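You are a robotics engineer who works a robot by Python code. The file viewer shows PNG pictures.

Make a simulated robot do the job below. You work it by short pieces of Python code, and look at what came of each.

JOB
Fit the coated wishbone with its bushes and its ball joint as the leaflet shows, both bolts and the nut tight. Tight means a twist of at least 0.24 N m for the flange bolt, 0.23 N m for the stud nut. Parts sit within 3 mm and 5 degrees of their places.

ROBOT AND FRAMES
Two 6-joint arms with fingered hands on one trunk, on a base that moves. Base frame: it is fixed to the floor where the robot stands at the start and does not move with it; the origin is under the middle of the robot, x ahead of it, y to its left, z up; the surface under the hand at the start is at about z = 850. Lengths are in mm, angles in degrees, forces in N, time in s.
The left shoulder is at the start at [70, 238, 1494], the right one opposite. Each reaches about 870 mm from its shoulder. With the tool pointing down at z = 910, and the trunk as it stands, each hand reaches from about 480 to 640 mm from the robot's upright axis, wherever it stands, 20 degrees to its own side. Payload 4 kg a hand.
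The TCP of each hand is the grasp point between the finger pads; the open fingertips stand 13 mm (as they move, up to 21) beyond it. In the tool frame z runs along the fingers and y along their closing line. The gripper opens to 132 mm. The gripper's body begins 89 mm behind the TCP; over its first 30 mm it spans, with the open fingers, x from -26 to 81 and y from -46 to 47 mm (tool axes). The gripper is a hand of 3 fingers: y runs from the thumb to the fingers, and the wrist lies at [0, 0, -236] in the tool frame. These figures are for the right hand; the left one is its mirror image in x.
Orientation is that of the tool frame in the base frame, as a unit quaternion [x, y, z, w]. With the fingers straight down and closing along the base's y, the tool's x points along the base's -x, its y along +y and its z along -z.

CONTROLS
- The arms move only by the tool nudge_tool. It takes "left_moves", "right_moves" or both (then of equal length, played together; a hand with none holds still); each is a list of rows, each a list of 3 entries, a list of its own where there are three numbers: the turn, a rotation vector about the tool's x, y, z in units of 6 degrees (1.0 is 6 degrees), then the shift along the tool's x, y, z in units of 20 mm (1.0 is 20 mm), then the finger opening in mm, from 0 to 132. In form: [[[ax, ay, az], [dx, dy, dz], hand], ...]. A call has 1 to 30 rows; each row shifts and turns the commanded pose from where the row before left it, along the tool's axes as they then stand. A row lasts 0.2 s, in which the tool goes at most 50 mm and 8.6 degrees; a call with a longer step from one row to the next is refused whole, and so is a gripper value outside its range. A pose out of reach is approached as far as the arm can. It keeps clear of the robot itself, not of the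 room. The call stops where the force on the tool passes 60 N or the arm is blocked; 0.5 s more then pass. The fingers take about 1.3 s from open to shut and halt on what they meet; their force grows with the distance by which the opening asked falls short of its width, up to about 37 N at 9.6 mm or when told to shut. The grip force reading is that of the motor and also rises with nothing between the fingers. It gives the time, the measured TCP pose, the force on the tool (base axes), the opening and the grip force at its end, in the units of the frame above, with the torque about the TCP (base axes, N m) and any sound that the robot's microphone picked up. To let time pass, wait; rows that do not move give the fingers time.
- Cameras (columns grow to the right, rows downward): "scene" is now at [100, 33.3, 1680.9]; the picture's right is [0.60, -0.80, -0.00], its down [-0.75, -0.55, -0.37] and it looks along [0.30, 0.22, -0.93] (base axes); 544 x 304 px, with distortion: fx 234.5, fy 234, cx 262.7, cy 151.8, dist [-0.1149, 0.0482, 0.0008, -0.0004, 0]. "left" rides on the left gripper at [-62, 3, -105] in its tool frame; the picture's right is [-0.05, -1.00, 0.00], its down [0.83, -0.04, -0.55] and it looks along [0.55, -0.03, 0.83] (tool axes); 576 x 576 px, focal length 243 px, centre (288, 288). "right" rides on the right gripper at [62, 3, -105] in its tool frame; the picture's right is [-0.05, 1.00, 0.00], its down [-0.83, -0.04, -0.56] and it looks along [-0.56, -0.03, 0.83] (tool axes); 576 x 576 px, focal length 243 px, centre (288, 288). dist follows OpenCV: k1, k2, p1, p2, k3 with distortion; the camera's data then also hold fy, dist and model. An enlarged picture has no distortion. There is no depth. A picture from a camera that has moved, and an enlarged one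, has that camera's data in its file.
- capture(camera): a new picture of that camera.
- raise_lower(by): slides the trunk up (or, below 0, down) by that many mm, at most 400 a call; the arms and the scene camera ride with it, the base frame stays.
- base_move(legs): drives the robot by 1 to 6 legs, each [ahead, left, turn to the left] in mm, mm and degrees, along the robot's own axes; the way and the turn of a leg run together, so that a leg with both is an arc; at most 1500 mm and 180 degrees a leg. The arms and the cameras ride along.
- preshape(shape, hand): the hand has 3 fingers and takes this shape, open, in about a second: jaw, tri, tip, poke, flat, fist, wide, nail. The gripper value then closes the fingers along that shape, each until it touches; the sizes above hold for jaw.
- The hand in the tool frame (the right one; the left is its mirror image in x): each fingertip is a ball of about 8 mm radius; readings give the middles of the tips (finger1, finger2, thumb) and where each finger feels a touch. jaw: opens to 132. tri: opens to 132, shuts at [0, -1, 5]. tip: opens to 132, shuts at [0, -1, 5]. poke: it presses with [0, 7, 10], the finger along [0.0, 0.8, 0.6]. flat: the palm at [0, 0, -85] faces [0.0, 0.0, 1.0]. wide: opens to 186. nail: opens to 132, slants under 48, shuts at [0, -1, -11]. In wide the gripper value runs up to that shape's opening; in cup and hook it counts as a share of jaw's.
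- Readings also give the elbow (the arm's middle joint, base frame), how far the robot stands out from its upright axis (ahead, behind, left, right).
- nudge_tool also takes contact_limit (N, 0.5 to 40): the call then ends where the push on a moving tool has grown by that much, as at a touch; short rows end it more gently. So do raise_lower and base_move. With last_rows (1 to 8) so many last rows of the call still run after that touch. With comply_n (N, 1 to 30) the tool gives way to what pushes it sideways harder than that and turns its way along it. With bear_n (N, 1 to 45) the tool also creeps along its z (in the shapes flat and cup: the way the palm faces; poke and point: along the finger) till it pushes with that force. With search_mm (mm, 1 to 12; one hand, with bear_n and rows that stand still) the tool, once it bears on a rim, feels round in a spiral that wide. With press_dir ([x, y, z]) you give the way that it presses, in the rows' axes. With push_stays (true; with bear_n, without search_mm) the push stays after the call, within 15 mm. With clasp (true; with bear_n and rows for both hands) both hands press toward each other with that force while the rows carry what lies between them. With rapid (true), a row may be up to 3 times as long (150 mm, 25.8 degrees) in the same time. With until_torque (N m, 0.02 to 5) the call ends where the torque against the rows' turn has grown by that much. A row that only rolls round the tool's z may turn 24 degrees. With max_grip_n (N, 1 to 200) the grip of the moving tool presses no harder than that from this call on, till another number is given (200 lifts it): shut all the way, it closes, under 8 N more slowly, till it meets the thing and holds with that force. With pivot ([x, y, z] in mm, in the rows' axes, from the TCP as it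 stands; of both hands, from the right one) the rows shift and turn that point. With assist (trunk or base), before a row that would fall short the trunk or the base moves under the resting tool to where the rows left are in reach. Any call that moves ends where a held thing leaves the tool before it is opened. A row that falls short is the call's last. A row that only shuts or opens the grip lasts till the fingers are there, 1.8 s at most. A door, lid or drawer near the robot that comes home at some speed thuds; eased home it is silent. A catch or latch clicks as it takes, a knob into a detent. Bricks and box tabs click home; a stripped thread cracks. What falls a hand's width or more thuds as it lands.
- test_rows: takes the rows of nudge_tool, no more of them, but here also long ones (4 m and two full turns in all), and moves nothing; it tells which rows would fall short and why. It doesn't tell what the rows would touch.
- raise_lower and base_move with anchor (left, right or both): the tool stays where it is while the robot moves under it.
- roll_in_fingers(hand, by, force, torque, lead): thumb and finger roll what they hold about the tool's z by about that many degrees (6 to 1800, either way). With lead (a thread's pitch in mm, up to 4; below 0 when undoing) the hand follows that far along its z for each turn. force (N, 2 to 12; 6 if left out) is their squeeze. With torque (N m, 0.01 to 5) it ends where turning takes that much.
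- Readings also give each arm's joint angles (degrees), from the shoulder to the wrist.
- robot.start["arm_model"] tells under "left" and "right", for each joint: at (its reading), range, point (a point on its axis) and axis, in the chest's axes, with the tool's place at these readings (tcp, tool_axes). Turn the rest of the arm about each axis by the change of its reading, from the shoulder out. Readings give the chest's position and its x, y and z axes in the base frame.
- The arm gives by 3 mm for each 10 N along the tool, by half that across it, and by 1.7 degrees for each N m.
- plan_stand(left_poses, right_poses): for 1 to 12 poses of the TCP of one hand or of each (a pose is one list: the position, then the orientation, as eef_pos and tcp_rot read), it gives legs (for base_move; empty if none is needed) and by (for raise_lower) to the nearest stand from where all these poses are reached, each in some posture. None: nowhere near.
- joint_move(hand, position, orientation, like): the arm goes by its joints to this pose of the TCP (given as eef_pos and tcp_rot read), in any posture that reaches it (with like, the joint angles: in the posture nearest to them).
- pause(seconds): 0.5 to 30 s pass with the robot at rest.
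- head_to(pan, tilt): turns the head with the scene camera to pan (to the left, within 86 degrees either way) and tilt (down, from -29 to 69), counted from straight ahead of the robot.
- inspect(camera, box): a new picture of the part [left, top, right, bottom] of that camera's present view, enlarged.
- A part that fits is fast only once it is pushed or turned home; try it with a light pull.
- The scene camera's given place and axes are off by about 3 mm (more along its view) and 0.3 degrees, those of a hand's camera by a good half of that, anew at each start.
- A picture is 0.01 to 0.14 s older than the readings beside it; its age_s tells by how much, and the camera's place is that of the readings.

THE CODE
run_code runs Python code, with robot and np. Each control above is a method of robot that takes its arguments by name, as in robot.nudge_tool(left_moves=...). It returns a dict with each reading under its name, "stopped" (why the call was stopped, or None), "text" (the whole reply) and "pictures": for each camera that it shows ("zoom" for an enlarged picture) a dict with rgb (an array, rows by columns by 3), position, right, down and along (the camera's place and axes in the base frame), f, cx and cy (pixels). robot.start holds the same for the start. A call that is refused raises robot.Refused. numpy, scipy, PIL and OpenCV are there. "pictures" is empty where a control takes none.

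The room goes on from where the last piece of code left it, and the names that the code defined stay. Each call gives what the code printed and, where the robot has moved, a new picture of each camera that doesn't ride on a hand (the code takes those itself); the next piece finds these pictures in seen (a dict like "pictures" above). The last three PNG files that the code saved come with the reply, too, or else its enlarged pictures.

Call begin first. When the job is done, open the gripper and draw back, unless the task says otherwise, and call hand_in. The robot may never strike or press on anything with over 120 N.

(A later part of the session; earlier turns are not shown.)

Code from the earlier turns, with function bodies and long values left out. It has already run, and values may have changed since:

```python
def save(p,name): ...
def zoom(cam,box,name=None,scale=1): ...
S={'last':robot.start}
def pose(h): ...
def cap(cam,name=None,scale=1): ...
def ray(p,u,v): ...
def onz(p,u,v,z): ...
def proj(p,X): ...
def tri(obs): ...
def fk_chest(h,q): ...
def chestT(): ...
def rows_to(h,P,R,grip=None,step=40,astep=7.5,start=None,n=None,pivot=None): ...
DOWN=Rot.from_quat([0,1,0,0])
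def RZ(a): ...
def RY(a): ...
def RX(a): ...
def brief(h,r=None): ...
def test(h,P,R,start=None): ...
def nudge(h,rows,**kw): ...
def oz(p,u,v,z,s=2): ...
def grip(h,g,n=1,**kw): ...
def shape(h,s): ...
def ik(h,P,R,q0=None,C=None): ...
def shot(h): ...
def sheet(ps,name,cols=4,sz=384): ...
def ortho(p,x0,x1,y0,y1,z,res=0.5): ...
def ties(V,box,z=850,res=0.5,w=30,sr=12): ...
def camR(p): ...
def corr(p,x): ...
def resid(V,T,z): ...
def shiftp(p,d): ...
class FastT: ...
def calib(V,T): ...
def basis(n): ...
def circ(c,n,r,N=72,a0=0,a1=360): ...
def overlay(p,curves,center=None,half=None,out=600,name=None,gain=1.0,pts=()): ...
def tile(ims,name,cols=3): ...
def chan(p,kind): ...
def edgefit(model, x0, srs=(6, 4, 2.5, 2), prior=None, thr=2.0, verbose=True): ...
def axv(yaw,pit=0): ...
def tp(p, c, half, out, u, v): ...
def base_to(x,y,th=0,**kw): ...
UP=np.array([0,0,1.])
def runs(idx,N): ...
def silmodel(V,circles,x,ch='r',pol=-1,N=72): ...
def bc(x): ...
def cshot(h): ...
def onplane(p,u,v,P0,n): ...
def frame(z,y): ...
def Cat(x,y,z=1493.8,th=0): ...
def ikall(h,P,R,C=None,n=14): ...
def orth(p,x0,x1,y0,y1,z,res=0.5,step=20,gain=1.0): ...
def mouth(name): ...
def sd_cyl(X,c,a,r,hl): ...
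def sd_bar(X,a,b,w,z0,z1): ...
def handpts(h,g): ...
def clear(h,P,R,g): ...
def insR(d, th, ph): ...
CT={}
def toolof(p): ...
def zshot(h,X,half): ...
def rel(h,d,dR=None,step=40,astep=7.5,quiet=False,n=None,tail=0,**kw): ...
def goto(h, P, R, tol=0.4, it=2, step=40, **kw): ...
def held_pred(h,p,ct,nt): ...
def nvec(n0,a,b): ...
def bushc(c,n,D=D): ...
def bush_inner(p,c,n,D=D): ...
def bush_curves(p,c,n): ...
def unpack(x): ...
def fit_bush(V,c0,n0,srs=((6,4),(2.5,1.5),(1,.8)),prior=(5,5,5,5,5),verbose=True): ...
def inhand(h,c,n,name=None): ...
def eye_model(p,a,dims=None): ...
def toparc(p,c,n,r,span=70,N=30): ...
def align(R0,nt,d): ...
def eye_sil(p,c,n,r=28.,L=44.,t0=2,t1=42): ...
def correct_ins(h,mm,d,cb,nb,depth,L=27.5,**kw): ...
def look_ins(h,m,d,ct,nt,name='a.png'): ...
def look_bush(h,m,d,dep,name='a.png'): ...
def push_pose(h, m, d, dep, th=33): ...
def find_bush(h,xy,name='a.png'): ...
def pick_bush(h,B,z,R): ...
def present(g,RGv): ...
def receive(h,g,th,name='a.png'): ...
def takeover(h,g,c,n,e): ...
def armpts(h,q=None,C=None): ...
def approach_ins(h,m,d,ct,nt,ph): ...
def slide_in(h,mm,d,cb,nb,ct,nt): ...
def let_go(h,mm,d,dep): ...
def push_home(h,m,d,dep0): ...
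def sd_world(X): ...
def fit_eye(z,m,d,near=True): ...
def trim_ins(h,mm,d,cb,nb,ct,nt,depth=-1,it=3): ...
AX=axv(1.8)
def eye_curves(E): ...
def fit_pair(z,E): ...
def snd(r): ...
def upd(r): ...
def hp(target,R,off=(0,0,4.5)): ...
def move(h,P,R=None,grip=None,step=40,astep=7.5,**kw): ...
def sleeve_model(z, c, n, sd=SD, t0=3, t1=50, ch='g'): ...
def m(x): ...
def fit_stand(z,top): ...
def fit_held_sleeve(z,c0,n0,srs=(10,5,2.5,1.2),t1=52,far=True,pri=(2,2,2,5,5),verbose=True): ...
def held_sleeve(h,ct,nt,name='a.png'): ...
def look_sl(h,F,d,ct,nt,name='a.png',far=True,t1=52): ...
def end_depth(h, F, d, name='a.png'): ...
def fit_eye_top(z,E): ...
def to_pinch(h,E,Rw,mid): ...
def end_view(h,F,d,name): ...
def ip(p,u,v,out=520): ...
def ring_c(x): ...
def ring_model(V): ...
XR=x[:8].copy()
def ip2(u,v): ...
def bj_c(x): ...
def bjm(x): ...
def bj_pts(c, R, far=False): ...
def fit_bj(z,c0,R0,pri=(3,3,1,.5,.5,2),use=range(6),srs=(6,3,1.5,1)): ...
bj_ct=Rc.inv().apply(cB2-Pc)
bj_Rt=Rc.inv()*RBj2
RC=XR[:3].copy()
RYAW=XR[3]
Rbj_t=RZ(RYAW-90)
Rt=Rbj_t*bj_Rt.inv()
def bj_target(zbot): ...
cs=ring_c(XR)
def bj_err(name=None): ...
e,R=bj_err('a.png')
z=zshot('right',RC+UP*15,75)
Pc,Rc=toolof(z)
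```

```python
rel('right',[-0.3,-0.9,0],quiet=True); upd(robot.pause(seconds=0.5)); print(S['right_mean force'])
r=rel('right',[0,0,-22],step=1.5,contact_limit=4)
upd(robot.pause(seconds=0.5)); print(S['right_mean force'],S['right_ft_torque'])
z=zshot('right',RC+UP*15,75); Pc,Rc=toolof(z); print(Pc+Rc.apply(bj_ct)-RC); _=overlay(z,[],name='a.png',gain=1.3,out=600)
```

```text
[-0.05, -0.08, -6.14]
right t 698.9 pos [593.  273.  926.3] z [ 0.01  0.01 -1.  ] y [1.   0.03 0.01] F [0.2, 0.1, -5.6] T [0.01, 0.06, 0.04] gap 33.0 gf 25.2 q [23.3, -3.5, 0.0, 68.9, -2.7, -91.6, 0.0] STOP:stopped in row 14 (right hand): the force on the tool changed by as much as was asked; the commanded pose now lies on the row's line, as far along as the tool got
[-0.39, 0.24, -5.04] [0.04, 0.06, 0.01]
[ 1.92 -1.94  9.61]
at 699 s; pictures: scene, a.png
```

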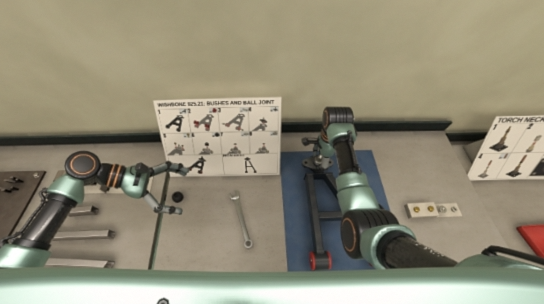

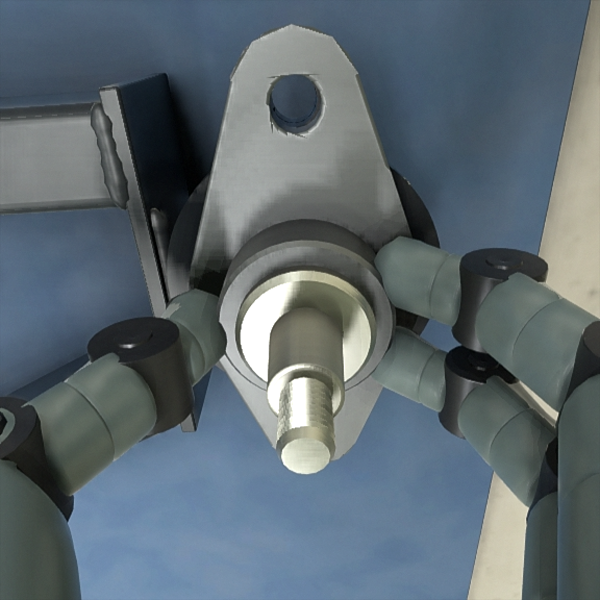

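```python
r=rel('right',[0,0,-4],step=1,contact_limit=9)
upd(robot.pause(seconds=0.5)); print(S['right_mean force'],S['right_ft_torque'])
hl=RC+axv(RYAW)*45.44
z=zshot('right',hl+UP*5,16); Pc,Rc=toolof(z); print(Pc+Rc.apply(bj_ct)-RC,z['position']); _=overlay(z,[circ(hl+[1.5,-1.7,0],UP,5.44,36),circ(hl+[1.5,-1.7,8],UP,5.9,36)],hl+UP*5,14,name='a.png',gain=1.6,out=600)
```

```text
right t 700.4 pos [592.5 273.  925.3] z [ 0.01  0.01 -1.  ] y [1.   0.03 0.01] F [1.9, -1.8, 4.0] T [-0.03, 0.22, 0.03] gap 33.1 gf 24.2 q [23.4, -3.6, 0.0, 68.6, -2.8, -91.3, 0.0] 
[1.22, -1.84, 2.91] [-0.02, 0.2, 0.02]
[ 1.24 -0.73  8.66] [ 594.3   332.35 1030.28]
at 701 s; pictures: scene, a.png
```

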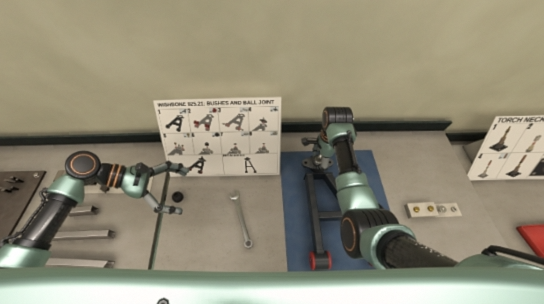

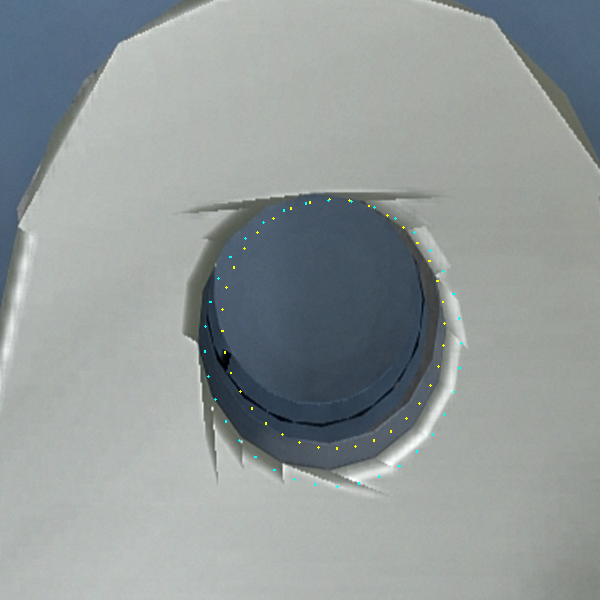

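```python
rel('right',[0,0,1.5],quiet=True)
grip('right',0,max_grip_n=6); grip('right',66); brief('right')
rel('right',[0,0,65],step=15,contact_limit=4,quiet=True)
def hole_view(h,H,name=None,half=14,out=450):
    z=zshot(h,H+UP*5,16); print('cam-hole',z['position']-H); return z,overlay(z,[],H+UP*5,half,name=name,gain=1.6,out=out)
Rr=pose('right')[1]
ims=[]
for s in(1,-1):
    H=RC+[1.2,-1,0]+s*axv(RYAW)*45.44
    P=H-Rr.apply(CT['right'][0]); P[2]=1000
    if s==1: P[1]+=8
    move('right',P+[0,14*(s==-1)*0,0],Rr,quiet=True)
    z,im=hole_view('right',H); ims.append(im)
tile(ims,'a.png',2)
```

```text
right t 704.1 pos [592.1 273.5 927.5] z [ 0.01  0.01 -1.  ] y [1.   0.03 0.01] F [0.6, 0.6, -0.2] T [0.01, -0.01, 0.02] gap 65.2 gf 0.1 q [23.1, -3.5, 0.0, 69.3, -2.7, -91.6, 0.0] 
cam-hole [  2.53   7.36 203.61]
cam-hole [  0.85   0.91 204.41]
at 709 s; pictures: scene, a.png
```

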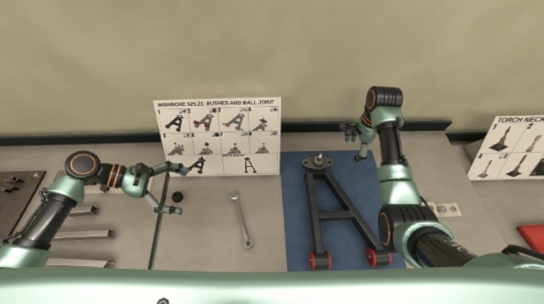

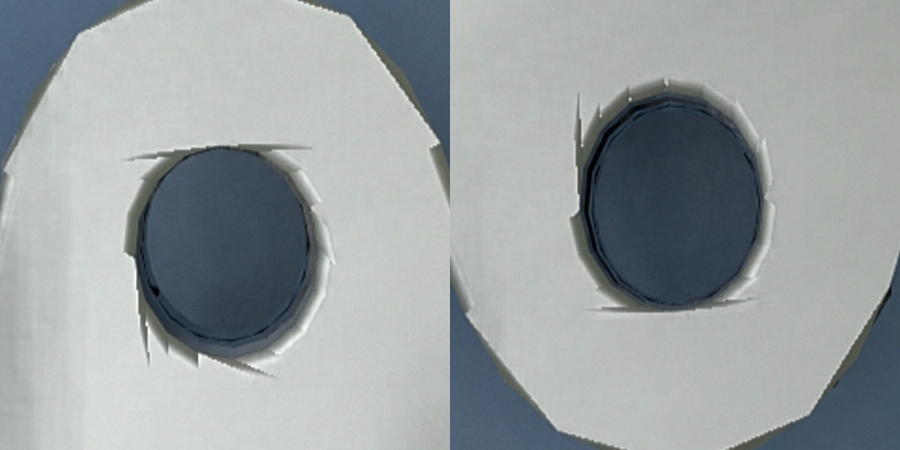

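```python
move('right',[560,240,1000],RZ(-88)*DOWN,quiet=True)
base_to(-110,140)
BO=[np.array([417,-70,880.]),np.array([419,-125,880.]),np.array([425,-183,858.]),np.array([424,-228,858.])]
VH=[]
for P,R in(([400,-97,940],DOWN),([440,-97,945],RZ(-180)*DOWN)):
    move('right',P,RZ(-90)*DOWN,quiet=True)
    move('right',P,R,quiet=True); upd(robot.pause(seconds=.5))
    VH.append([zshot('right',b,22) for b in BO[:2]])
tile([overlay(z,[],gain=1.0,out=400) for v in VH for z in v],'a.png',4)
```

```text
base [-110.3, 133.8, 0.2] None
at 725 s; pictures: scene, a.png
```

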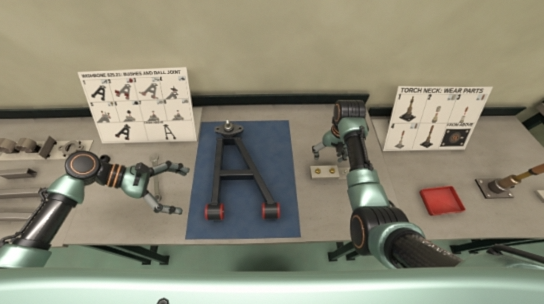

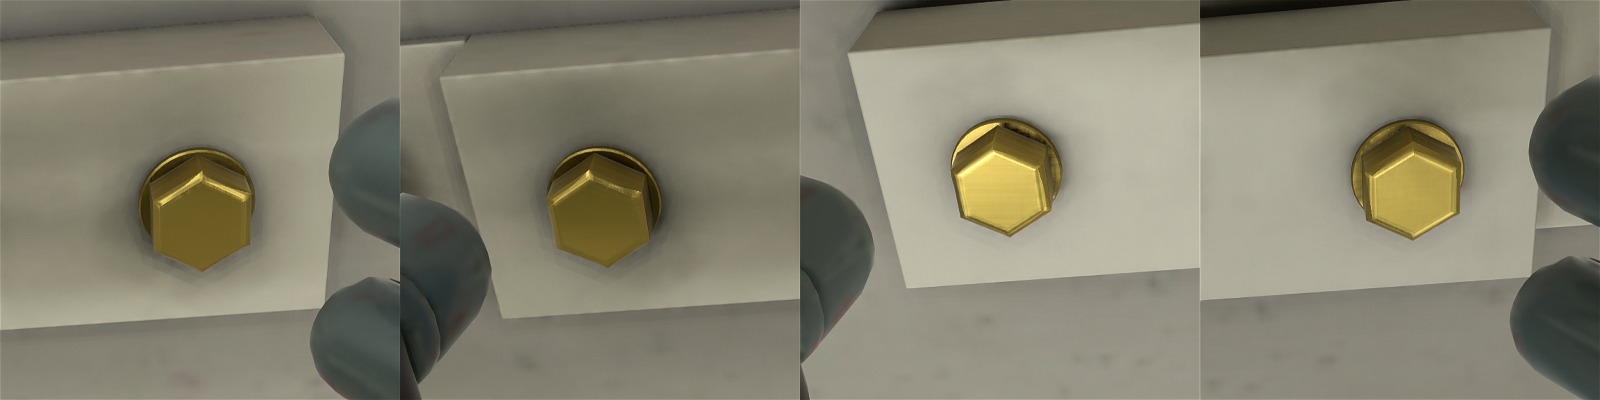

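```python
q=lambda p,u,v:ip(p,u%400,v,400)
print('top1',tri([q(VH[0][0],201,222),q(VH[1][0],1002,192)]))
print('top2',tri([q(VH[0][1],601,218),q(VH[1][1],1414,195)]))
print('fl1',tri([q(VH[0][0],197,206),q(VH[1][0],1007,173)]))
print('fl2',tri([q(VH[0][1],604,205),q(VH[1][1],1408,174)]))
print('blk',tri([q(VH[0][0],344,54),q(VH[1][0],906,288)]),tri([q(VH[0][1],441,77),q(VH[1][1],1532,277)]))
def hexe(c,n,af,ang,N=6,m=0.15):
    a,b,n=basis(n); out=[]
    for k in range(6):
        t=np.radians(ang+60*k); u=np.cos(t)*a+np.sin(t)*b; w=np.cross(n,u); s=np.linspace(-.5+m,.5-m,N)*af/np.sqrt(3)
        out.append(np.array(c)+u*af/2+s[:,None]*w)
    return out
BF=[]
for i in(0,1):
    V=[VH[0][i],VH[1][i]]
    t0=tri([q(VH[0][0],201,222),q(VH[1][0],1002,192)] if i==0 else [q(VH[0][1],601,218),q(VH[1][1],1414,195)])[0]
    def m(x):
        M=[]
        for j,p in enumerate(V):
            c=x[:3]+(x[7:10] if j else -x[7:10])
            v=p['position']-c
            for e in hexe(c-UP*0.8,UP,x[3],x[4]):
                if (e.mean(0)-c)[:2]@v[:2]<0.5*np.linalg.norm(v[:2])*x[3]/2: M.append((p,e,c,-1,'y'))
            M.append((p,toparc(p,c-UP*x[5],UP,x[6],85),c-UP*x[5],-1,'y'))
        return M
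    x=edgefit(m,np.r_[t0,15,31,9,10,0,0,0],srs=(8,4,2,1),thr=.5,prior=[2,2,2,1,3,1,1,.3,.3,.3]); BF.append(x)
    ims=(ims if i else [])+[overlay(p,[k[1] for k in m(x) if k[0] is p],out=400) for p in V]
tile(ims,'a.png',4)
```

```text
top1 (array([419.81, -70.6 , 882.71]), [0.5695851594718855, 0.5695851594719107])
top2 (array([ 421.35, -125.79,  882.55]), [1.0133386526698303, 1.013338652669866])
fl1 (array([420.16, -70.57, 875.41]), [0.7341972307364215, 0.7341972307364227])
fl2 (array([ 422.26, -125.92,  875.47]), [0.6697684214789449, 0.6697684214789186])
blk (array([394.35, -46.22, 873.32]), [0.5358905854716113, 0.5358905854715501]) (array([ 397.5 , -151.61,  873.14]), [0.8906591190932095, 0.8906591190931045])
fit [419.99 -70.54 883.29  16.97  31.92   8.6   10.48  -0.01  -0.68  -0.19] n 116 med 0.12
fit [ 421.76 -125.9   883.08   17.06   31.89    8.47   10.48   -0.01   -0.66   -0.01] n 116 med 0.08
at 725 s; pictures: a.png
```

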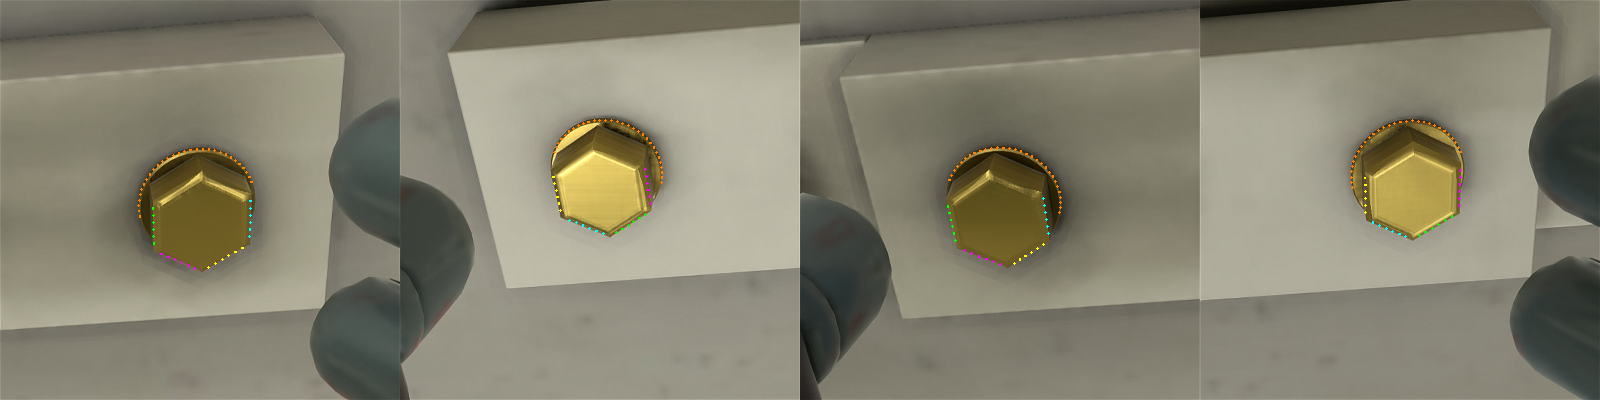

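```python
move('right',[400,-80,1000],RZ(-90)*DOWN,quiet=True)
Rl=insR([0,-1,0],-20,0)
print(test('left',[400,90,985],Rl).split('\n')[0])
move('left',[400,90,985],Rl)
ims=[]
for s in('tip','nail'):
    shape('right',s); grip('right',12,max_grip_n=200); upd(robot.pause(seconds=.5))
    P,R=toolof(cshot('right')); tips=P+R.apply(S['right_fingertips']); print(s,S['right_finger_gap'],S['right_fingertips'])
    z=zshot('left',P+UP*8,40); print(z['position']-P)
    grid=np.array([P+R.apply([12,y,zz]) for y in range(-30,31,10) for zz in range(-30,21,10)])
    ims.append(overlay(z,[tips,grid],P+UP*8,40,gain=1.4,out=640))
tile(ims,'a.png',2)
```

```text
left hand would fall short: row 7, 8 (row 7: the arm is stretched; short by 29.0 mm and 5.0 degrees; the last pose is in reach with the trunk moved by -200.0 mm; with assist the robot looks for a place from which the rows are in reach)
Traceback (most recent call last):
  File "code117", line 5, in <module>
    move('left',[400,90,985],Rl)
    ~~~~^^^^^^^^^^^^^^^^^^^^^^^^
  File "code74", line 7, in move
    assert t.startswith('every'),t
           ~~~~~~~~~~~~^^^^^^^^^
AssertionError: left hand would fall short: row 7, 8 (row 7: the arm is stretched; short by 29.0 mm and 5.0 degrees; the last pose is in reach with the trunk moved by -200.0 mm; with assist the robot looks for a place from which the rows are in reach)
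left fingertips at the last pose, as now bent (base frame): [[458.0, 89.0, 999.0], [458.0, 81.0, 977.0], [341.0, 86.0, 987.0]]
at 728 s; pictures: scene
```

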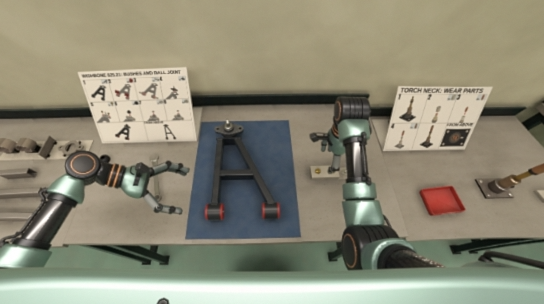

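```python
move('right',[400,-80,1035],RZ(-90)*DOWN,quiet=True)
Rl=insR([0,-1,0],2,0)
move('left',[380,130,1010],Rl)
ims=[]
for s in('tip','nail'):
    shape('right',s); grip('right',12,max_grip_n=200); upd(robot.pause(seconds=.5))
    P,R=toolof(cshot('right')); tips=P+R.apply(S['right_fingertips']); print(s,S['right_finger_gap'],S['right_fingertips'])
    z=zshot('left',P+UP*8,40); print(z['position']-P)
    grid=np.array([P+R.apply([0,y,zz]) for y in range(-30,31,10) for zz in range(-30,21,10)])
    ims.append(overlay(z,[tips,grid],P+UP*8,40,gain=1.4,out=640))
tile(ims,'a.png',2)
```

```text
left t 730.5 pos [ 380.4  129.9 1012.8] z [ 0.   -1.   -0.03] y [ 1.  0. -0.] F [-0.4, 0.7, -0.7] T [-0.01, -0.02, -0.03] gap 98.7 gf 0.1 q [20.1, -0.9, 0.0, 46.8, 87.6, -88.7, -23.1] 
tip 12.1 [[12.1, 13.2, 5.2], [-13.2, 14.5, 3.7], [-0.3, -14.4, 4.0]]
[-16.79 312.35  41.88]
nail 12.2 [[12.6, 14.6, -11.1], [-11.6, 14.4, -11.3], [-0.2, -15.1, -12.1]]
[-16.78 312.25  41.88]
at 740 s; pictures: scene, a.png
```

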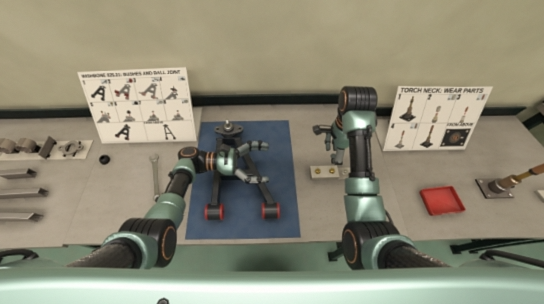

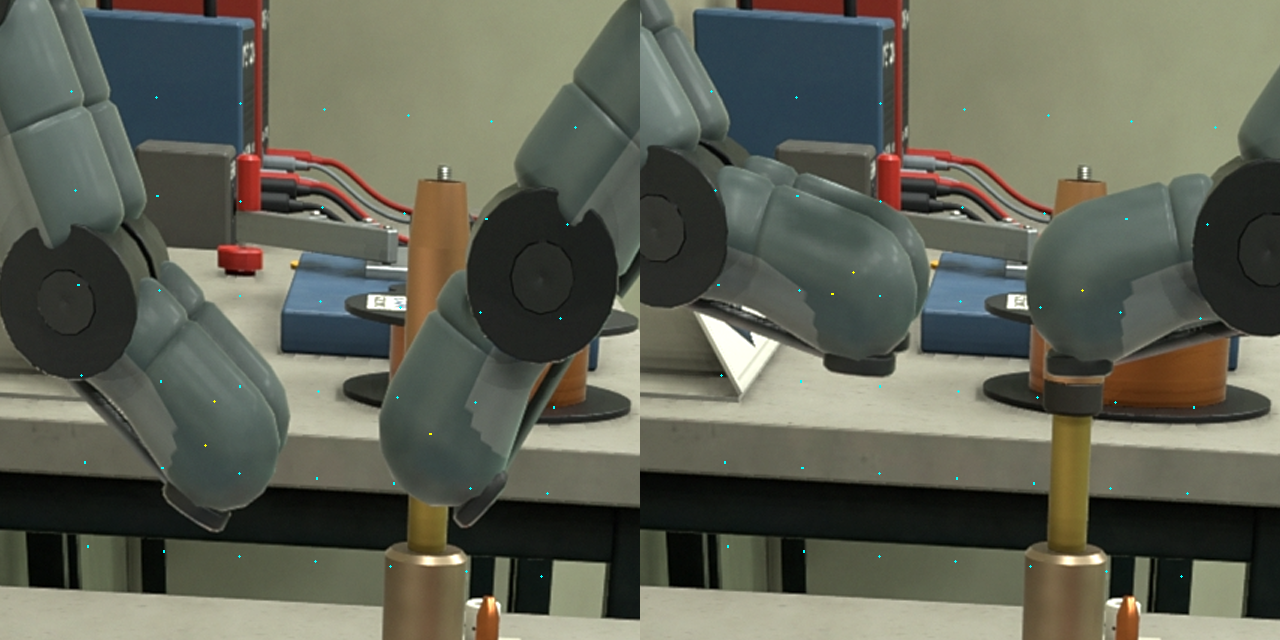

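```python
bx,by,_=S['robot x, y, heading']
move('left',[bx+370,by+230,1060],insR(-AX,35,0),quiet=True)
grip('right',32)
RBo=RZ(-58.1)*DOWN
B1=BF[0][:3].copy()
def fit_bolt(z,top,ang,n=UP,pri=(2,2,.5,5),srs=(8,4,2,1),flange=True):
    def m(x):
        c=x[:3]; v=z['position']-c; v=v-n*(v@n); M=[]
        for e in hexe(c-n*0.8,n,17,x[3]):
            if (e.mean(0)-c)@v<0.5*np.linalg.norm(v)*8.5: M.append((z,e,c,-1,'y'))
        if flange: M.append((z,toparc(z,c-n*8.55,n,10.48,80),c-n*8.55,-1,'y'))
        return M
    x=edgefit(m,np.r_[top,ang],srs=srs,thr=.5,prior=pri)
    return x[:3],x[3],[k[1] for k in m(x)]
goto('right',np.r_[B1[:2],900],RBo)
z=zshot('right',B1,25); top,ang,cv_=fit_bolt(z,B1,31.9); Pc,Rc=toolof(z)
r=rel('right',np.r_[top[:2],878.5]-Pc,step=8,contact_limit=3)
z=zshot('right',B1,28); top,ang,cv_=fit_bolt(z,top,31.9); Pc,Rc=toolof(z); print(Rc.inv().apply(top-Pc),S['right_fingertips'])
_=overlay(z,cv_+[Pc+Rc.apply(S['right_fingertips'])],name='a.png',gain=1.3)
```

```text
right t 746.0 pos [420.7 -70.8 900.9] z [ 0. -0. -1.] y [0.85 0.53 0.  ] F [-0.3, 0.3, 0.8] T [-0.01, -0.02, 0.02] gap 31.0 gf 0.1 q [20.3, -3.6, 0.0, 68.4, -3.4, -88.4, -30.4] 
fit [418.68 -71.18 883.74  31.43] n 55 med 0.15
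right t 747.3 pos [420.1 -71.4 878.2] z [ 0. -0. -1.] y [0.85 0.53 0.  ] F [0.0, 0.0, -0.3] T [0.02, 0.0, 0.01] gap 31.0 gf 0.1 q [21.0, -3.3, 0.0, 63.5, -3.1, -84.2, -30.3] 
fit [420.26 -71.11 883.73  31.85] n 55 med 0.14
[ 0.05 -0.73 -5.12] [[12.1, 24.1, -10.3], [-11.8, 23.9, -10.9], [0.5, -25.7, -11.2]]
at 747 s; pictures: scene, a.png
```

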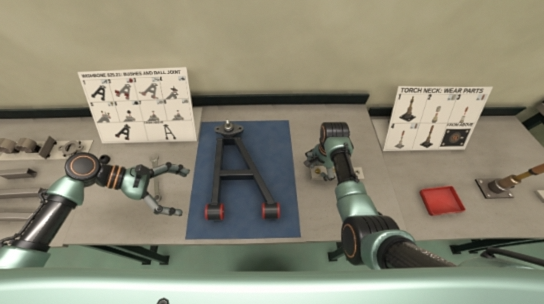

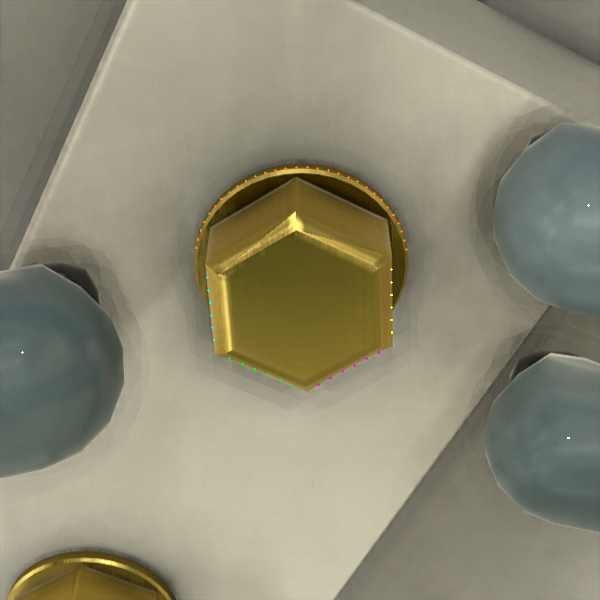

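```python
Z=lambda g:[[0,0,0],[0,0,0],float(g)]
rel('right',Rc.apply([0,-1.5,0]),quiet=True)
r=nudge('right',[Z(32)]*4,bear_n=3); brief('right')
r=nudge('right',[Z(0)]*6,bear_n=3,max_grip_n=5); brief('right'); print(S['right_fingertips'],S.get('right_touch'))
z=zshot('right',B1,28); Pc,Rc=toolof(z); print(Pc); _=overlay(z,[Pc+Rc.apply(S['right_fingertips'])],name='a.png',gain=1.3)
```

```text
right t 748.7 pos [418.9 -71.7 874.4] z [ 0. -0. -1.] y [0.85 0.53 0.  ] F [-0.3, -0.8, -0.1] T [-0.04, 0.03, 0.01] gap 31.0 gf 0.1 q [21.0, -3.1, 0.0, 62.6, -3.0, -83.3, -30.3] 
right t 751.9 pos [418.4 -71.6 873.3] z [ 0. -0. -1.] y [0.85 0.53 0.  ] F [0.6, -1.7, 2.7] T [-0.01, 0.02, -0.03] gap 7.1 gf 4.9 q [21.1, -3.1, 0.0, 62.3, -3.0, -83.1, -30.3] 
[[11.9, 12.0, -10.7], [-11.9, 9.0, -9.8], [-0.3, -15.7, -11.5]] [[6.0, 6.7, -4.8], [-6.1, 4.0, -6.8], [-0.2, -10.4, -6.7]]
[418.57 -71.91 873.38]
at 752 s; pictures: scene, a.png
```

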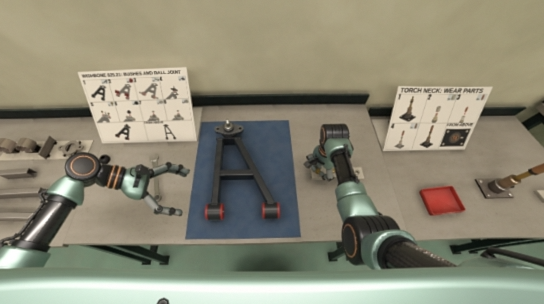

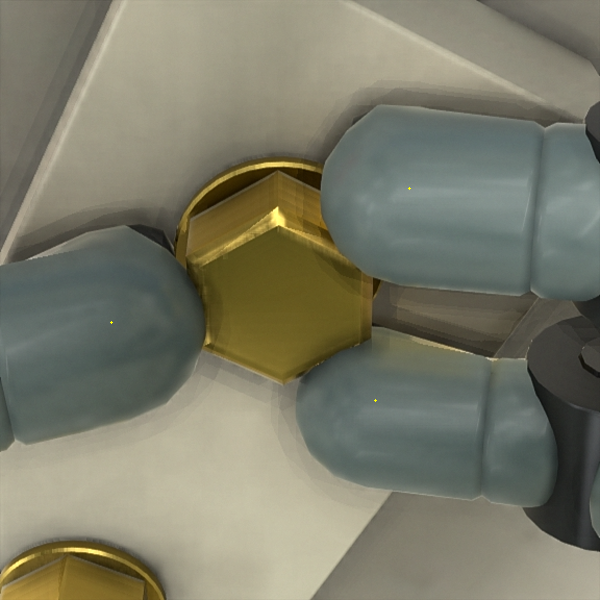

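```python
P0,R0=pose('right')
r=upd(robot.roll_in_fingers(hand='right',by=30,force=6)); print(r['text'][:400]); print([l for l in r['text'].split('\n') if 'roll' in l])
brief('right'); print(S['right_fingertips'],S.get('right_touch'))
z=zshot('right',B1,28); Pc,Rc=toolof(z); _=overlay(z,[Pc+Rc.apply(S['right_fingertips'])],name='a.png',gain=1.3)
```

```text
clock: 757.6
left_eef_pos: [260.7, 363.9, 1059.2]
left_tcp_rot: [0.619, 0.634, -0.321, 0.335]
left_ft_force: [-1.0, -1.0, -0.5]
left_mean force: [-0.2, 0.06, 0.02]
left_ft_torque: [0.0, 0.01, -0.03]
left_finger_gap: 98.5
left_grip_force: 0.0
left_shape: jaw
left_fingertips: [[-12.0, 57.8, 4.8], [11.8, 58.2, 5.0], [-0.1, -58.8, 3.4]]
left_joint angles: [-12.7, 42.6, 0.0, 104.8, 96.2, -79.4, 4.8]
le
['fingers rolled: 30.0']
right t 757.6 pos [418.2 -71.8 872.5] z [ 0.  0. -1.] y [1.   0.03 0.  ] F [-1.1, 0.3, 1.0] T [-0.01, 0.0, -0.01] gap 13.8 gf 0.0 q [20.9, -3.1, 0.0, 62.7, -2.9, -83.2, -0.2] 
[[12.1, 14.9, -10.1], [-11.8, 14.9, -10.6], [0.1, -17.0, -11.2]] None
at 758 s; pictures: scene, a.png
```

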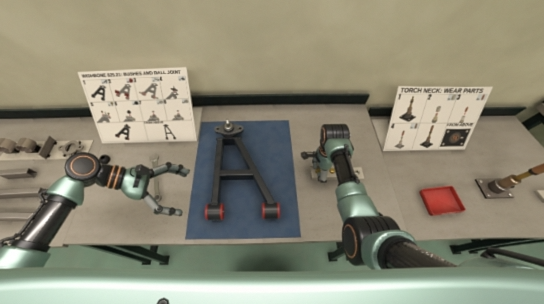

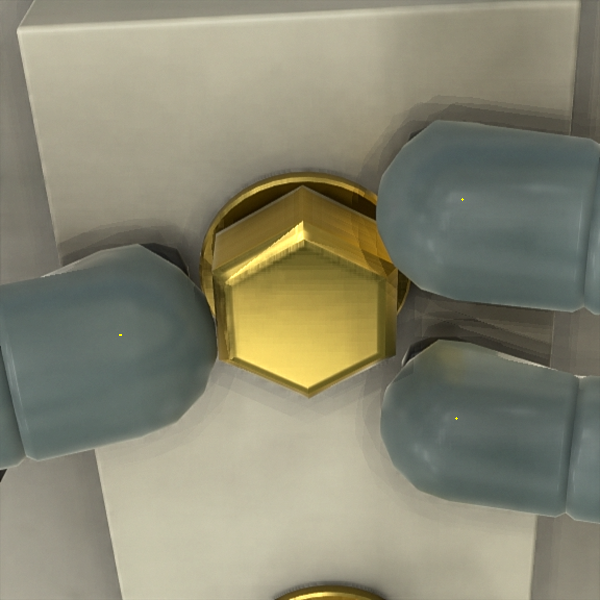

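```python
r=nudge('right',[Z(0)]*5,bear_n=2,max_grip_n=5); print(S['right_fingertips'],S.get('right_touch'))
grip('right',0,max_grip_n=9); brief('right')
rel('right',[0,0,8],step=4); print(S.get('right_touch'))
rel('right',[0,0,40],step=8); print(S.get('right_touch'))
z=zshot('right',pose('right')[0],28); Pc,Rc=toolof(z); _=overlay(z,[Pc+Rc.apply(S['right_fingertips'])],name='a.png',gain=1.3,out=500)
```

```text
[[11.9, 12.7, -10.5], [-12.2, 9.0, -11.2], [-0.1, -15.2, -12.1]] [[6.2, 8.2, -7.6], [-5.9, 4.7, -7.0], [0.3, -8.4, -9.8]]
right t 759.6 pos [418.8 -72.7 872.5] z [ 0.  0. -1.] y [1.   0.03 0.  ] F [0.9, 1.0, 1.8] T [-0.03, -0.01, 0.0] gap 8.3 gf 5.7 q [21.0, -3.1, 0.0, 62.4, -2.9, -83.0, -0.2] 
right t 760.5 pos [419.7 -72.9 880.8] z [ 0.  0. -1.] y [1.   0.03 0.  ] F [0.5, 0.1, -0.7] T [0.0, 0.02, -0.02] gap 8.2 gf 6.6 q [20.8, -3.1, 0.0, 64.3, -3.0, -84.6, -0.2] 
[[7.5, 7.8, -7.0], [-5.5, 4.3, -7.4], [0.3, -7.7, -9.8]]
right t 761.8 pos [418.6 -73.1 919.6] z [ 0.  0. -1.] y [1.   0.03 0.  ] F [-0.8, 0.2, -0.2] T [-0.01, -0.02, 0.03] gap 8.2 gf 6.7 q [19.7, -3.4, 0.0, 72.9, -3.2, -92.2, -0.6] 
[[6.5, 8.2, -6.9], [-6.3, 3.6, -6.9], [-0.1, -8.7, -9.8]]
at 762 s; pictures: scene, a.png
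```

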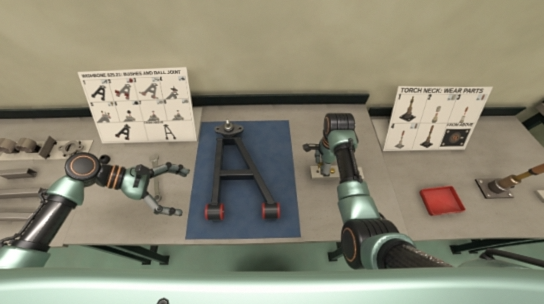

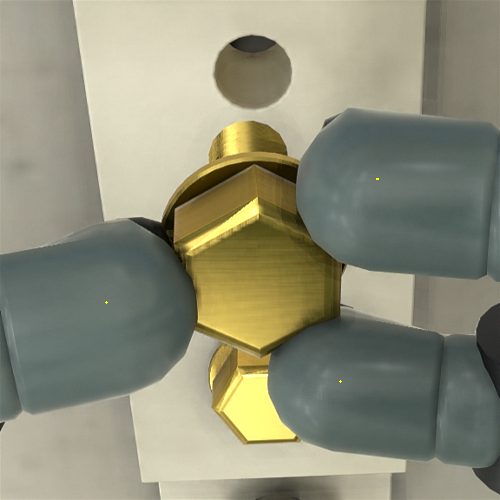

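```python
move('right',[400,-80,1035],RZ(-88)*DOWN,step=25,quiet=True)
move('left',[380,90,1010],Rl,quiet=True)
P,R=toolof(cshot('right'))
zl=zshot('left',P-UP*5,30)
grid=np.array([P+R.apply([0,y,zz]) for y in(-10,0,10) for zz in range(-10,31,10)])
zr=zshot('right',P-UP*5,24)
tile([overlay(zl,[grid],P-UP*5,30,gain=1.4,out=560),overlay(zr,[grid],P-UP*5,24,gain=1.3,out=560)],'a.png',2); print(zl['position']-P)
```

```text
[-16.63 271.45  37.17]
at 766 s; pictures: scene, a.png
```

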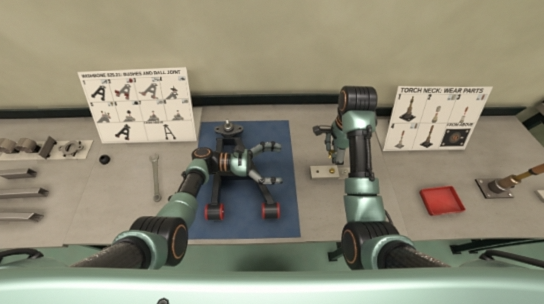

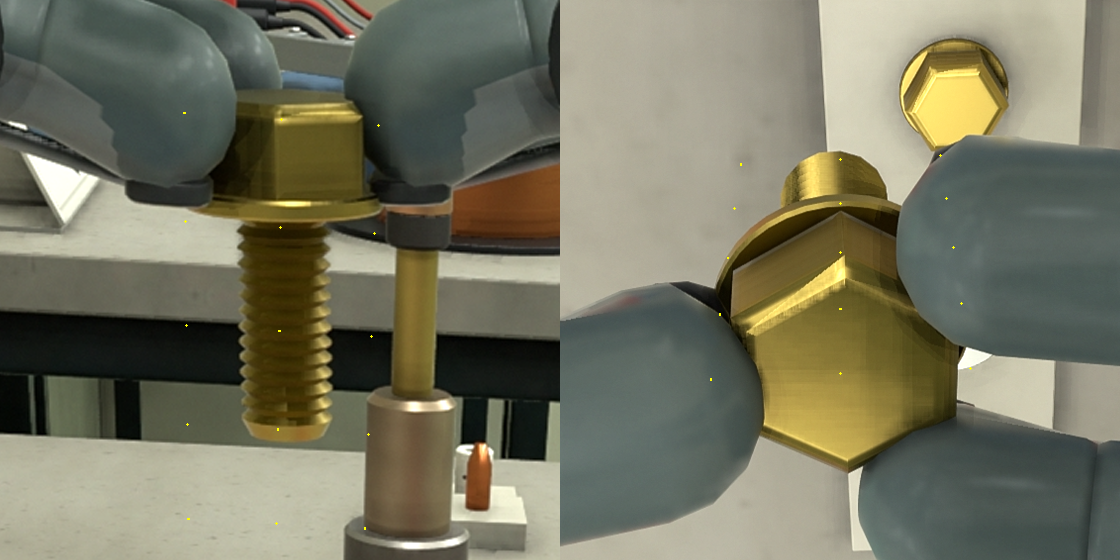

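```python
def bolt_model(z,c,n,ang,shank=True):
    v=z['position']-c; v=v-n*(v@n); M=[]
    for e in hexe(c-n*0.8,n,17,ang):
        if (e.mean(0)-c)@v<0.5*np.linalg.norm(v)*8.5: M.append((z,e,c,-1,'y'))
    M.append((z,toparc(z,c-n*8.55,n,10.48,55),c-n*8.55,0,'y'))
    if shank: M.append((z,toparc(z,c-n*30.3,n,4.9,70,16),c-n*30.3,-1,'y'))
    return M
def fit_held_bolt(z,c0,n0,ang):
    m=lambda x:bolt_model(z,x[:3],nvec(n0,x[3],x[4]),x[5])
    x=edgefit(m,np.r_[c0,0,0,ang],srs=(10,5,2,1),thr=.5,prior=[1.5,1.5,.5,3,3,5])
    return x[:3],nvec(n0,x[3],x[4]),x[5],[k[1] for k in m(x)]
Pc,Rc=toolof(zr)
c,n,ang,cv_=fit_held_bolt(zr,Pc+Rc.apply([0,-0.5,-11]),UP,2)
b_top=Rc.inv().apply(c-Pc); b_n=Rc.inv().apply(-n); b_tip=b_top+b_n*31.5; print(b_top,b_n,b_tip)
tile([overlay(zl,[circ(c-n*8.55,n,10.48,30),circ(c-n*30.3,n,4.9,20)],P-UP*5,30,gain=1.4,out=450),overlay(zr,cv_,P-UP*5,24,gain=1.3,out=450)],'a.png',2)
bx,by,_=S['robot x, y, heading']
move('left',[bx+370,by+230,1060],insR(-AX,35,0),quiet=True)
move('right',[bx+545,by-215,1000],RZ(-71.3)*DOWN,quiet=True)
base_to(45,445)
RC2=np.array([594.3,274.5,909.6])
H1=RC2-axv(RYAW)*45.44; H2=RC2+axv(RYAW)*45.44
RH1=RZ(-71.3)*DOWN
goto('right',H1+UP*14-RH1.apply(b_tip),RH1,step=20)
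z=zshot('right',H1+UP*12,32); _=overlay(z,[circ(H1,UP,5.9,36)],name='b.png',gain=1.2)
```

```text
fit [ 399.04  -81.05 1046.78   -0.15   -0.92    1.69] n 58 med 0.16
[  0.18  -0.47 -10.87] [ 0.02 -0.    1.  ] [ 0.7  -0.57 20.63]
base [44.3, 452.6, 0.1] None
right t 773.7 pos [596.1 228.9 943.5] z [ 0. -0. -1.] y [0.95 0.32 0.  ] F [0.0, -0.7, -0.7] T [-0.02, 0.0, 0.03] gap 8.1 gf 6.3 q [24.6, -1.7, 0.0, 70.2, -1.7, -94.6, -18.1]
at 774 s; pictures: scene, a.png, b.png
```

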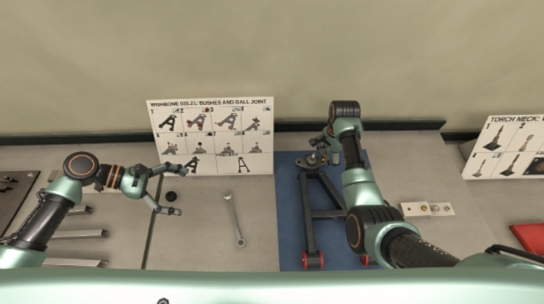

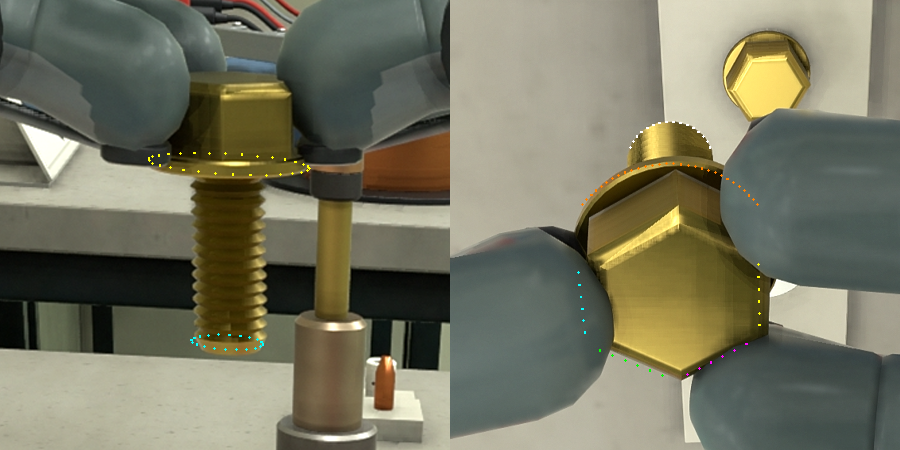

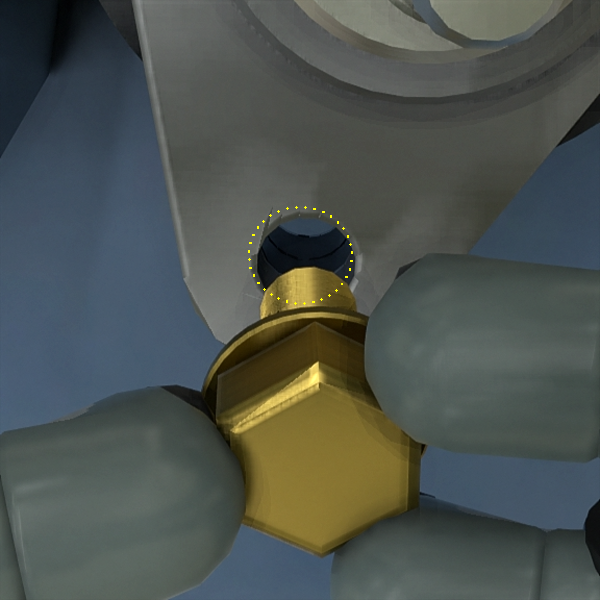

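```python
def fit_hole(z,H):
    m=lambda x:[(z,toparc(z,np.r_[x,H[2]-0.6],UP,5.45,100,40),np.r_[x,H[2]],1,'R')]
    x=edgefit(m,H[:2],srs=(6,3,1.5),thr=.5,prior=[2,2]); return np.r_[x,H[2]],[k[1] for k in m(x)]
H,cv_=fit_hole(z,H1); Pc,Rc=toolof(z); e=Pc+Rc.apply(b_tip)-H; print(e)
rel('right',[-e[0],-e[1],-(e[2]-4)],RH1*Rc.inv(),step=5,contact_limit=2)
z=zshot('right',H1+UP*12,32); H,cv_=fit_hole(z,H); Pc,Rc=toolof(z); e=Pc+Rc.apply(b_tip)-H; print(e)
_=overlay(z,cv_,name='a.png',gain=1.2,out=500)
```

```text
fit [596.26 228.78] n 42 med 0.25
[ 0.18  1.26 14.56]
right t 774.6 pos [596.1 228.3 934.8] z [ 0.    0.01 -1.  ] y [0.95 0.32 0.  ] F [0.3, 0.3, -0.7] T [0.02, 0.01, 0.0] gap 8.1 gf 6.3 q [24.8, -1.2, 0.0, 68.3, -0.8, -92.9, -18.2] 
fit [596.38 228.5 ] n 40 med 0.17
[ 0.59 -0.45  3.98]
at 775 s; pictures: scene, a.png
```

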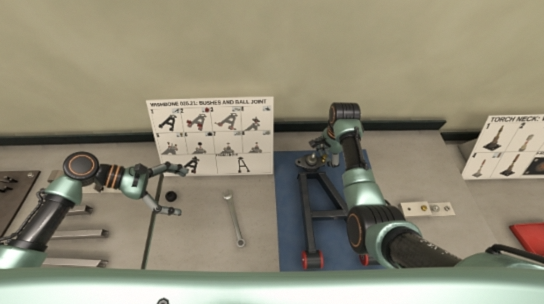

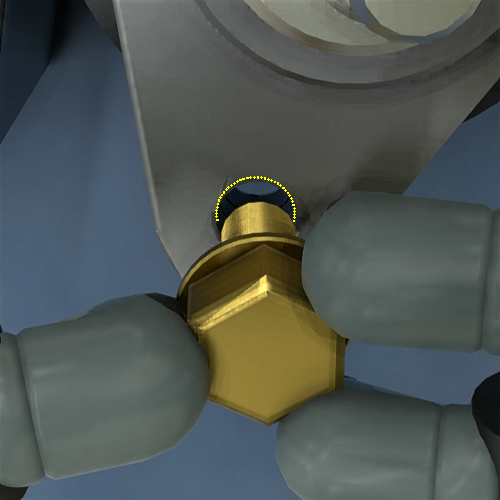

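```python
rel('right',[-0.5,0.4,-1.5],contact_limit=2,quiet=True)
r=rel('right',[0,0,-24],step=1.2,contact_limit=2)
upd(robot.pause(seconds=0.5)); print(S['right_mean force'],S.get('right_touch'))
z=zshot('right',H1+UP*12,32); Pc,Rc=toolof(z); e=Pc+Rc.apply(b_tip)-H; print(e)
_=overlay(z,[],name='a.png',gain=1.2,out=500)
```

```text
right t 778.8 pos [595.3 227.1 917. ] z [ 0.  0. -1.] y [0.95 0.32 0.  ] F [0.6, -1.9, -0.4] T [0.0, 0.02, -0.02] gap 7.5 gf 7.7 q [24.9, -1.3, 0.0, 65.0, -0.9, -89.7, -18.1] STOP:stopped in row 15 (right hand): the force on the tool changed by as much as was asked; the commanded pose now lies on the row's line, as far along as the tool got
[1.34, -1.64, -0.02] [[7.5, 7.1, -6.2], [-7.1, 3.3, -4.5], [0.2, -8.7, -9.3]]
[ -0.42  -0.12 -12.89]
at 779 s; pictures: scene, a.png
```

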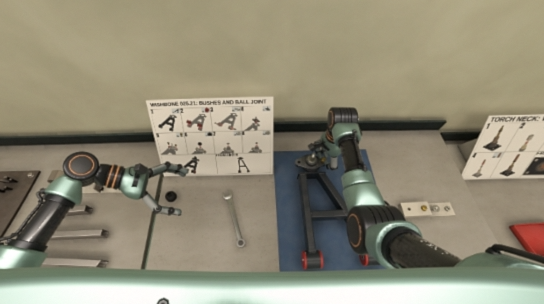

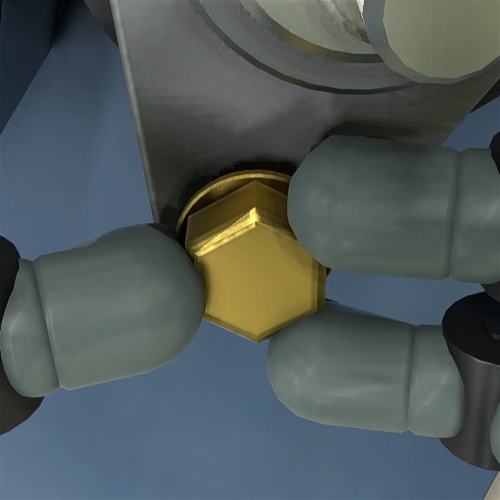

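```python
rel('right',[0.5,-0.6,0],quiet=True); upd(robot.pause(seconds=0.5)); print(S['right_mean force'])
r=rel('right',[0,0,-10],step=1.0,contact_limit=2.5)
upd(robot.pause(seconds=0.5)); print(S['right_mean force'],S.get('right_touch'))
z=zshot('right',H1+UP*12,32); Pc,Rc=toolof(z); e=Pc+Rc.apply(b_tip)-H; print(e)
_=overlay(z,[],name='a.png',gain=1.2,out=500)
```

```text
[0.76, -2.32, 0.4]
right t 781.3 pos [595.2 227.1 917.2] z [ 0.  0. -1.] y [0.95 0.32 0.  ] F [-0.6, 1.1, 0.2] T [0.01, -0.03, -0.01] gap 7.6 gf 6.4 q [24.9, -1.2, 0.0, 65.0, -0.8, -89.7, -18.2] STOP:stopped in row 3 (right hand): the force on the tool changed by as much as was asked; the commanded pose now lies on the row's line, as far along as the tool got
[0.2, 0.52, 0.21] [[6.2, 7.2, -5.9], [-7.0, 4.3, -6.0], [-0.1, -8.5, -8.7]]
[ -0.41  -0.09 -12.7 ]
at 782 s; pictures: scene, a.png
```

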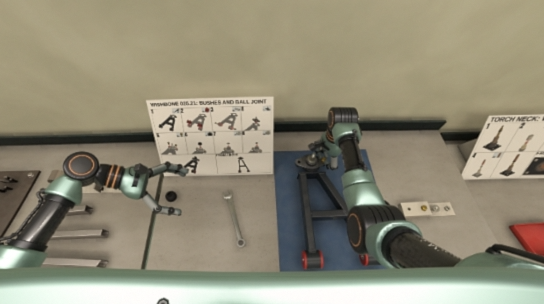

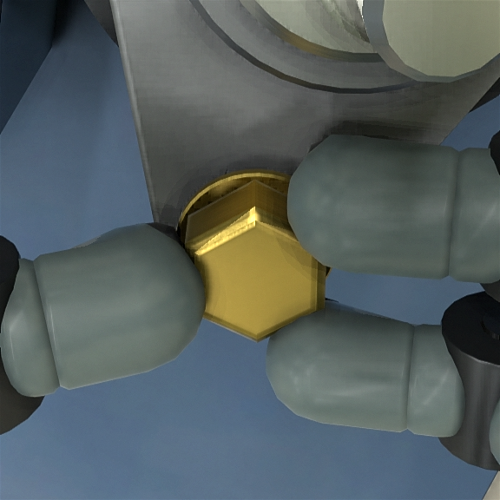

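```python
r=rel('right',[0,0,-10],step=1.0,contact_limit=3)
upd(robot.pause(seconds=0.5)); print(S['right_mean force'],S.get('right_touch'))
z=zshot('right',H1+UP*12,32); Pc,Rc=toolof(z); e=Pc+Rc.apply(b_tip)-H; print(e)
_=overlay(z,[],name='a.png',gain=1.2,out=500)
```

```text
right t 783.0 pos [595.2 227.1 917. ] z [ 0.  0. -1.] y [0.95 0.32 0.  ] F [0.2, 0.0, 0.3] T [0.0, 0.0, 0.07] gap 7.7 gf 8.4 q [24.9, -1.2, 0.0, 65.0, -0.8, -89.7, -18.2] STOP:stopped in row 3 (right hand): the force on the tool changed by as much as was asked; the commanded pose now lies on the row's line, as far along as the tool got
[-0.53, 0.51, -0.23] [[7.0, 7.3, -5.2], [-6.8, 4.2, -5.4], [-0.4, -8.6, -9.5]]
[ -0.42  -0.09 -12.7 ]
at 783 s; pictures: scene, a.png
```

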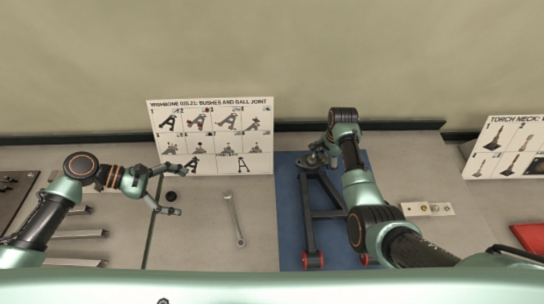

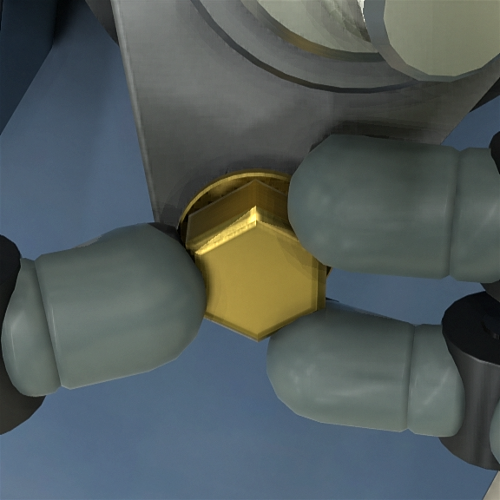

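```python
def turn_rows(a,g,n=None,dz=0):
    n=n or int(np.ceil(abs(a)/15)); return [[[0,0,a/n/6],[0,0,dz/n/20],float(g)]]*n
def yaw(h): 
    y=pose(h)[1].apply([0,1,0]); return np.degrees(np.arctan2(y[1],y[0]))-90
def st(h,tag=''):
    P,R=pose(h); print(tag,'t',S['clock'],'P',P,'yaw %.1f'%yaw(h),'F',S[h+'_ft_force'],'Tz',S[h+'_ft_torque'][2],'gap',S[h+'_finger_gap'],'gf',S[h+'_grip_force'],S['stopped'] or '')
r=nudge('right',[Z(0)]*3+turn_rows(60,0),bear_n=2.5,max_grip_n=9); st('right','turn'); print(S.get('right_touch'))
z=zshot('right',H1+UP*12,32); _=overlay(z,[],name='a.png',gain=1.2,out=450)
grip('right',22); st('right','open')
r=nudge('right',turn_rows(-60,22)); st('right','back')
z=zshot('right',H1+UP*12,32); Pc,Rc=toolof(z)
top,ang,cv_=fit_bolt(z,np.r_[H[:2],928.3],2+18.7-60,pri=(1,1,1,8)); print(Rc.inv().apply(top-Pc))
_=overlay(z,cv_,name='b.png',gain=1.2,out=450)
```

```text
turn t 785.3 P [594.3 228.3 917.7] yaw -131.2 F [-2.0, 1.2, 2.1] Tz -0.02 gap 7.8 gf 8.5 
[[6.8, 7.0, -5.6], [-7.1, 4.3, -5.2], [-0.4, -9.0, -9.7]]
open t 786.6 P [595.  227.4 917.6] yaw -131.1 F [-1.0, -0.3, 0.6] Tz 0.02 gap 22.8 gf 0.0 
back t 788.0 P [595.8 227.5 917.4] yaw -71.2 F [0.4, -0.3, 0.6] Tz 0.01 gap 22.9 gf 0.1 
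fit [594.64 228.78 929.51 -42.05] n 50 med 0.12
[  1.38   0.45 -11.39]
at 788 s; pictures: scene, a.png, b.png
```

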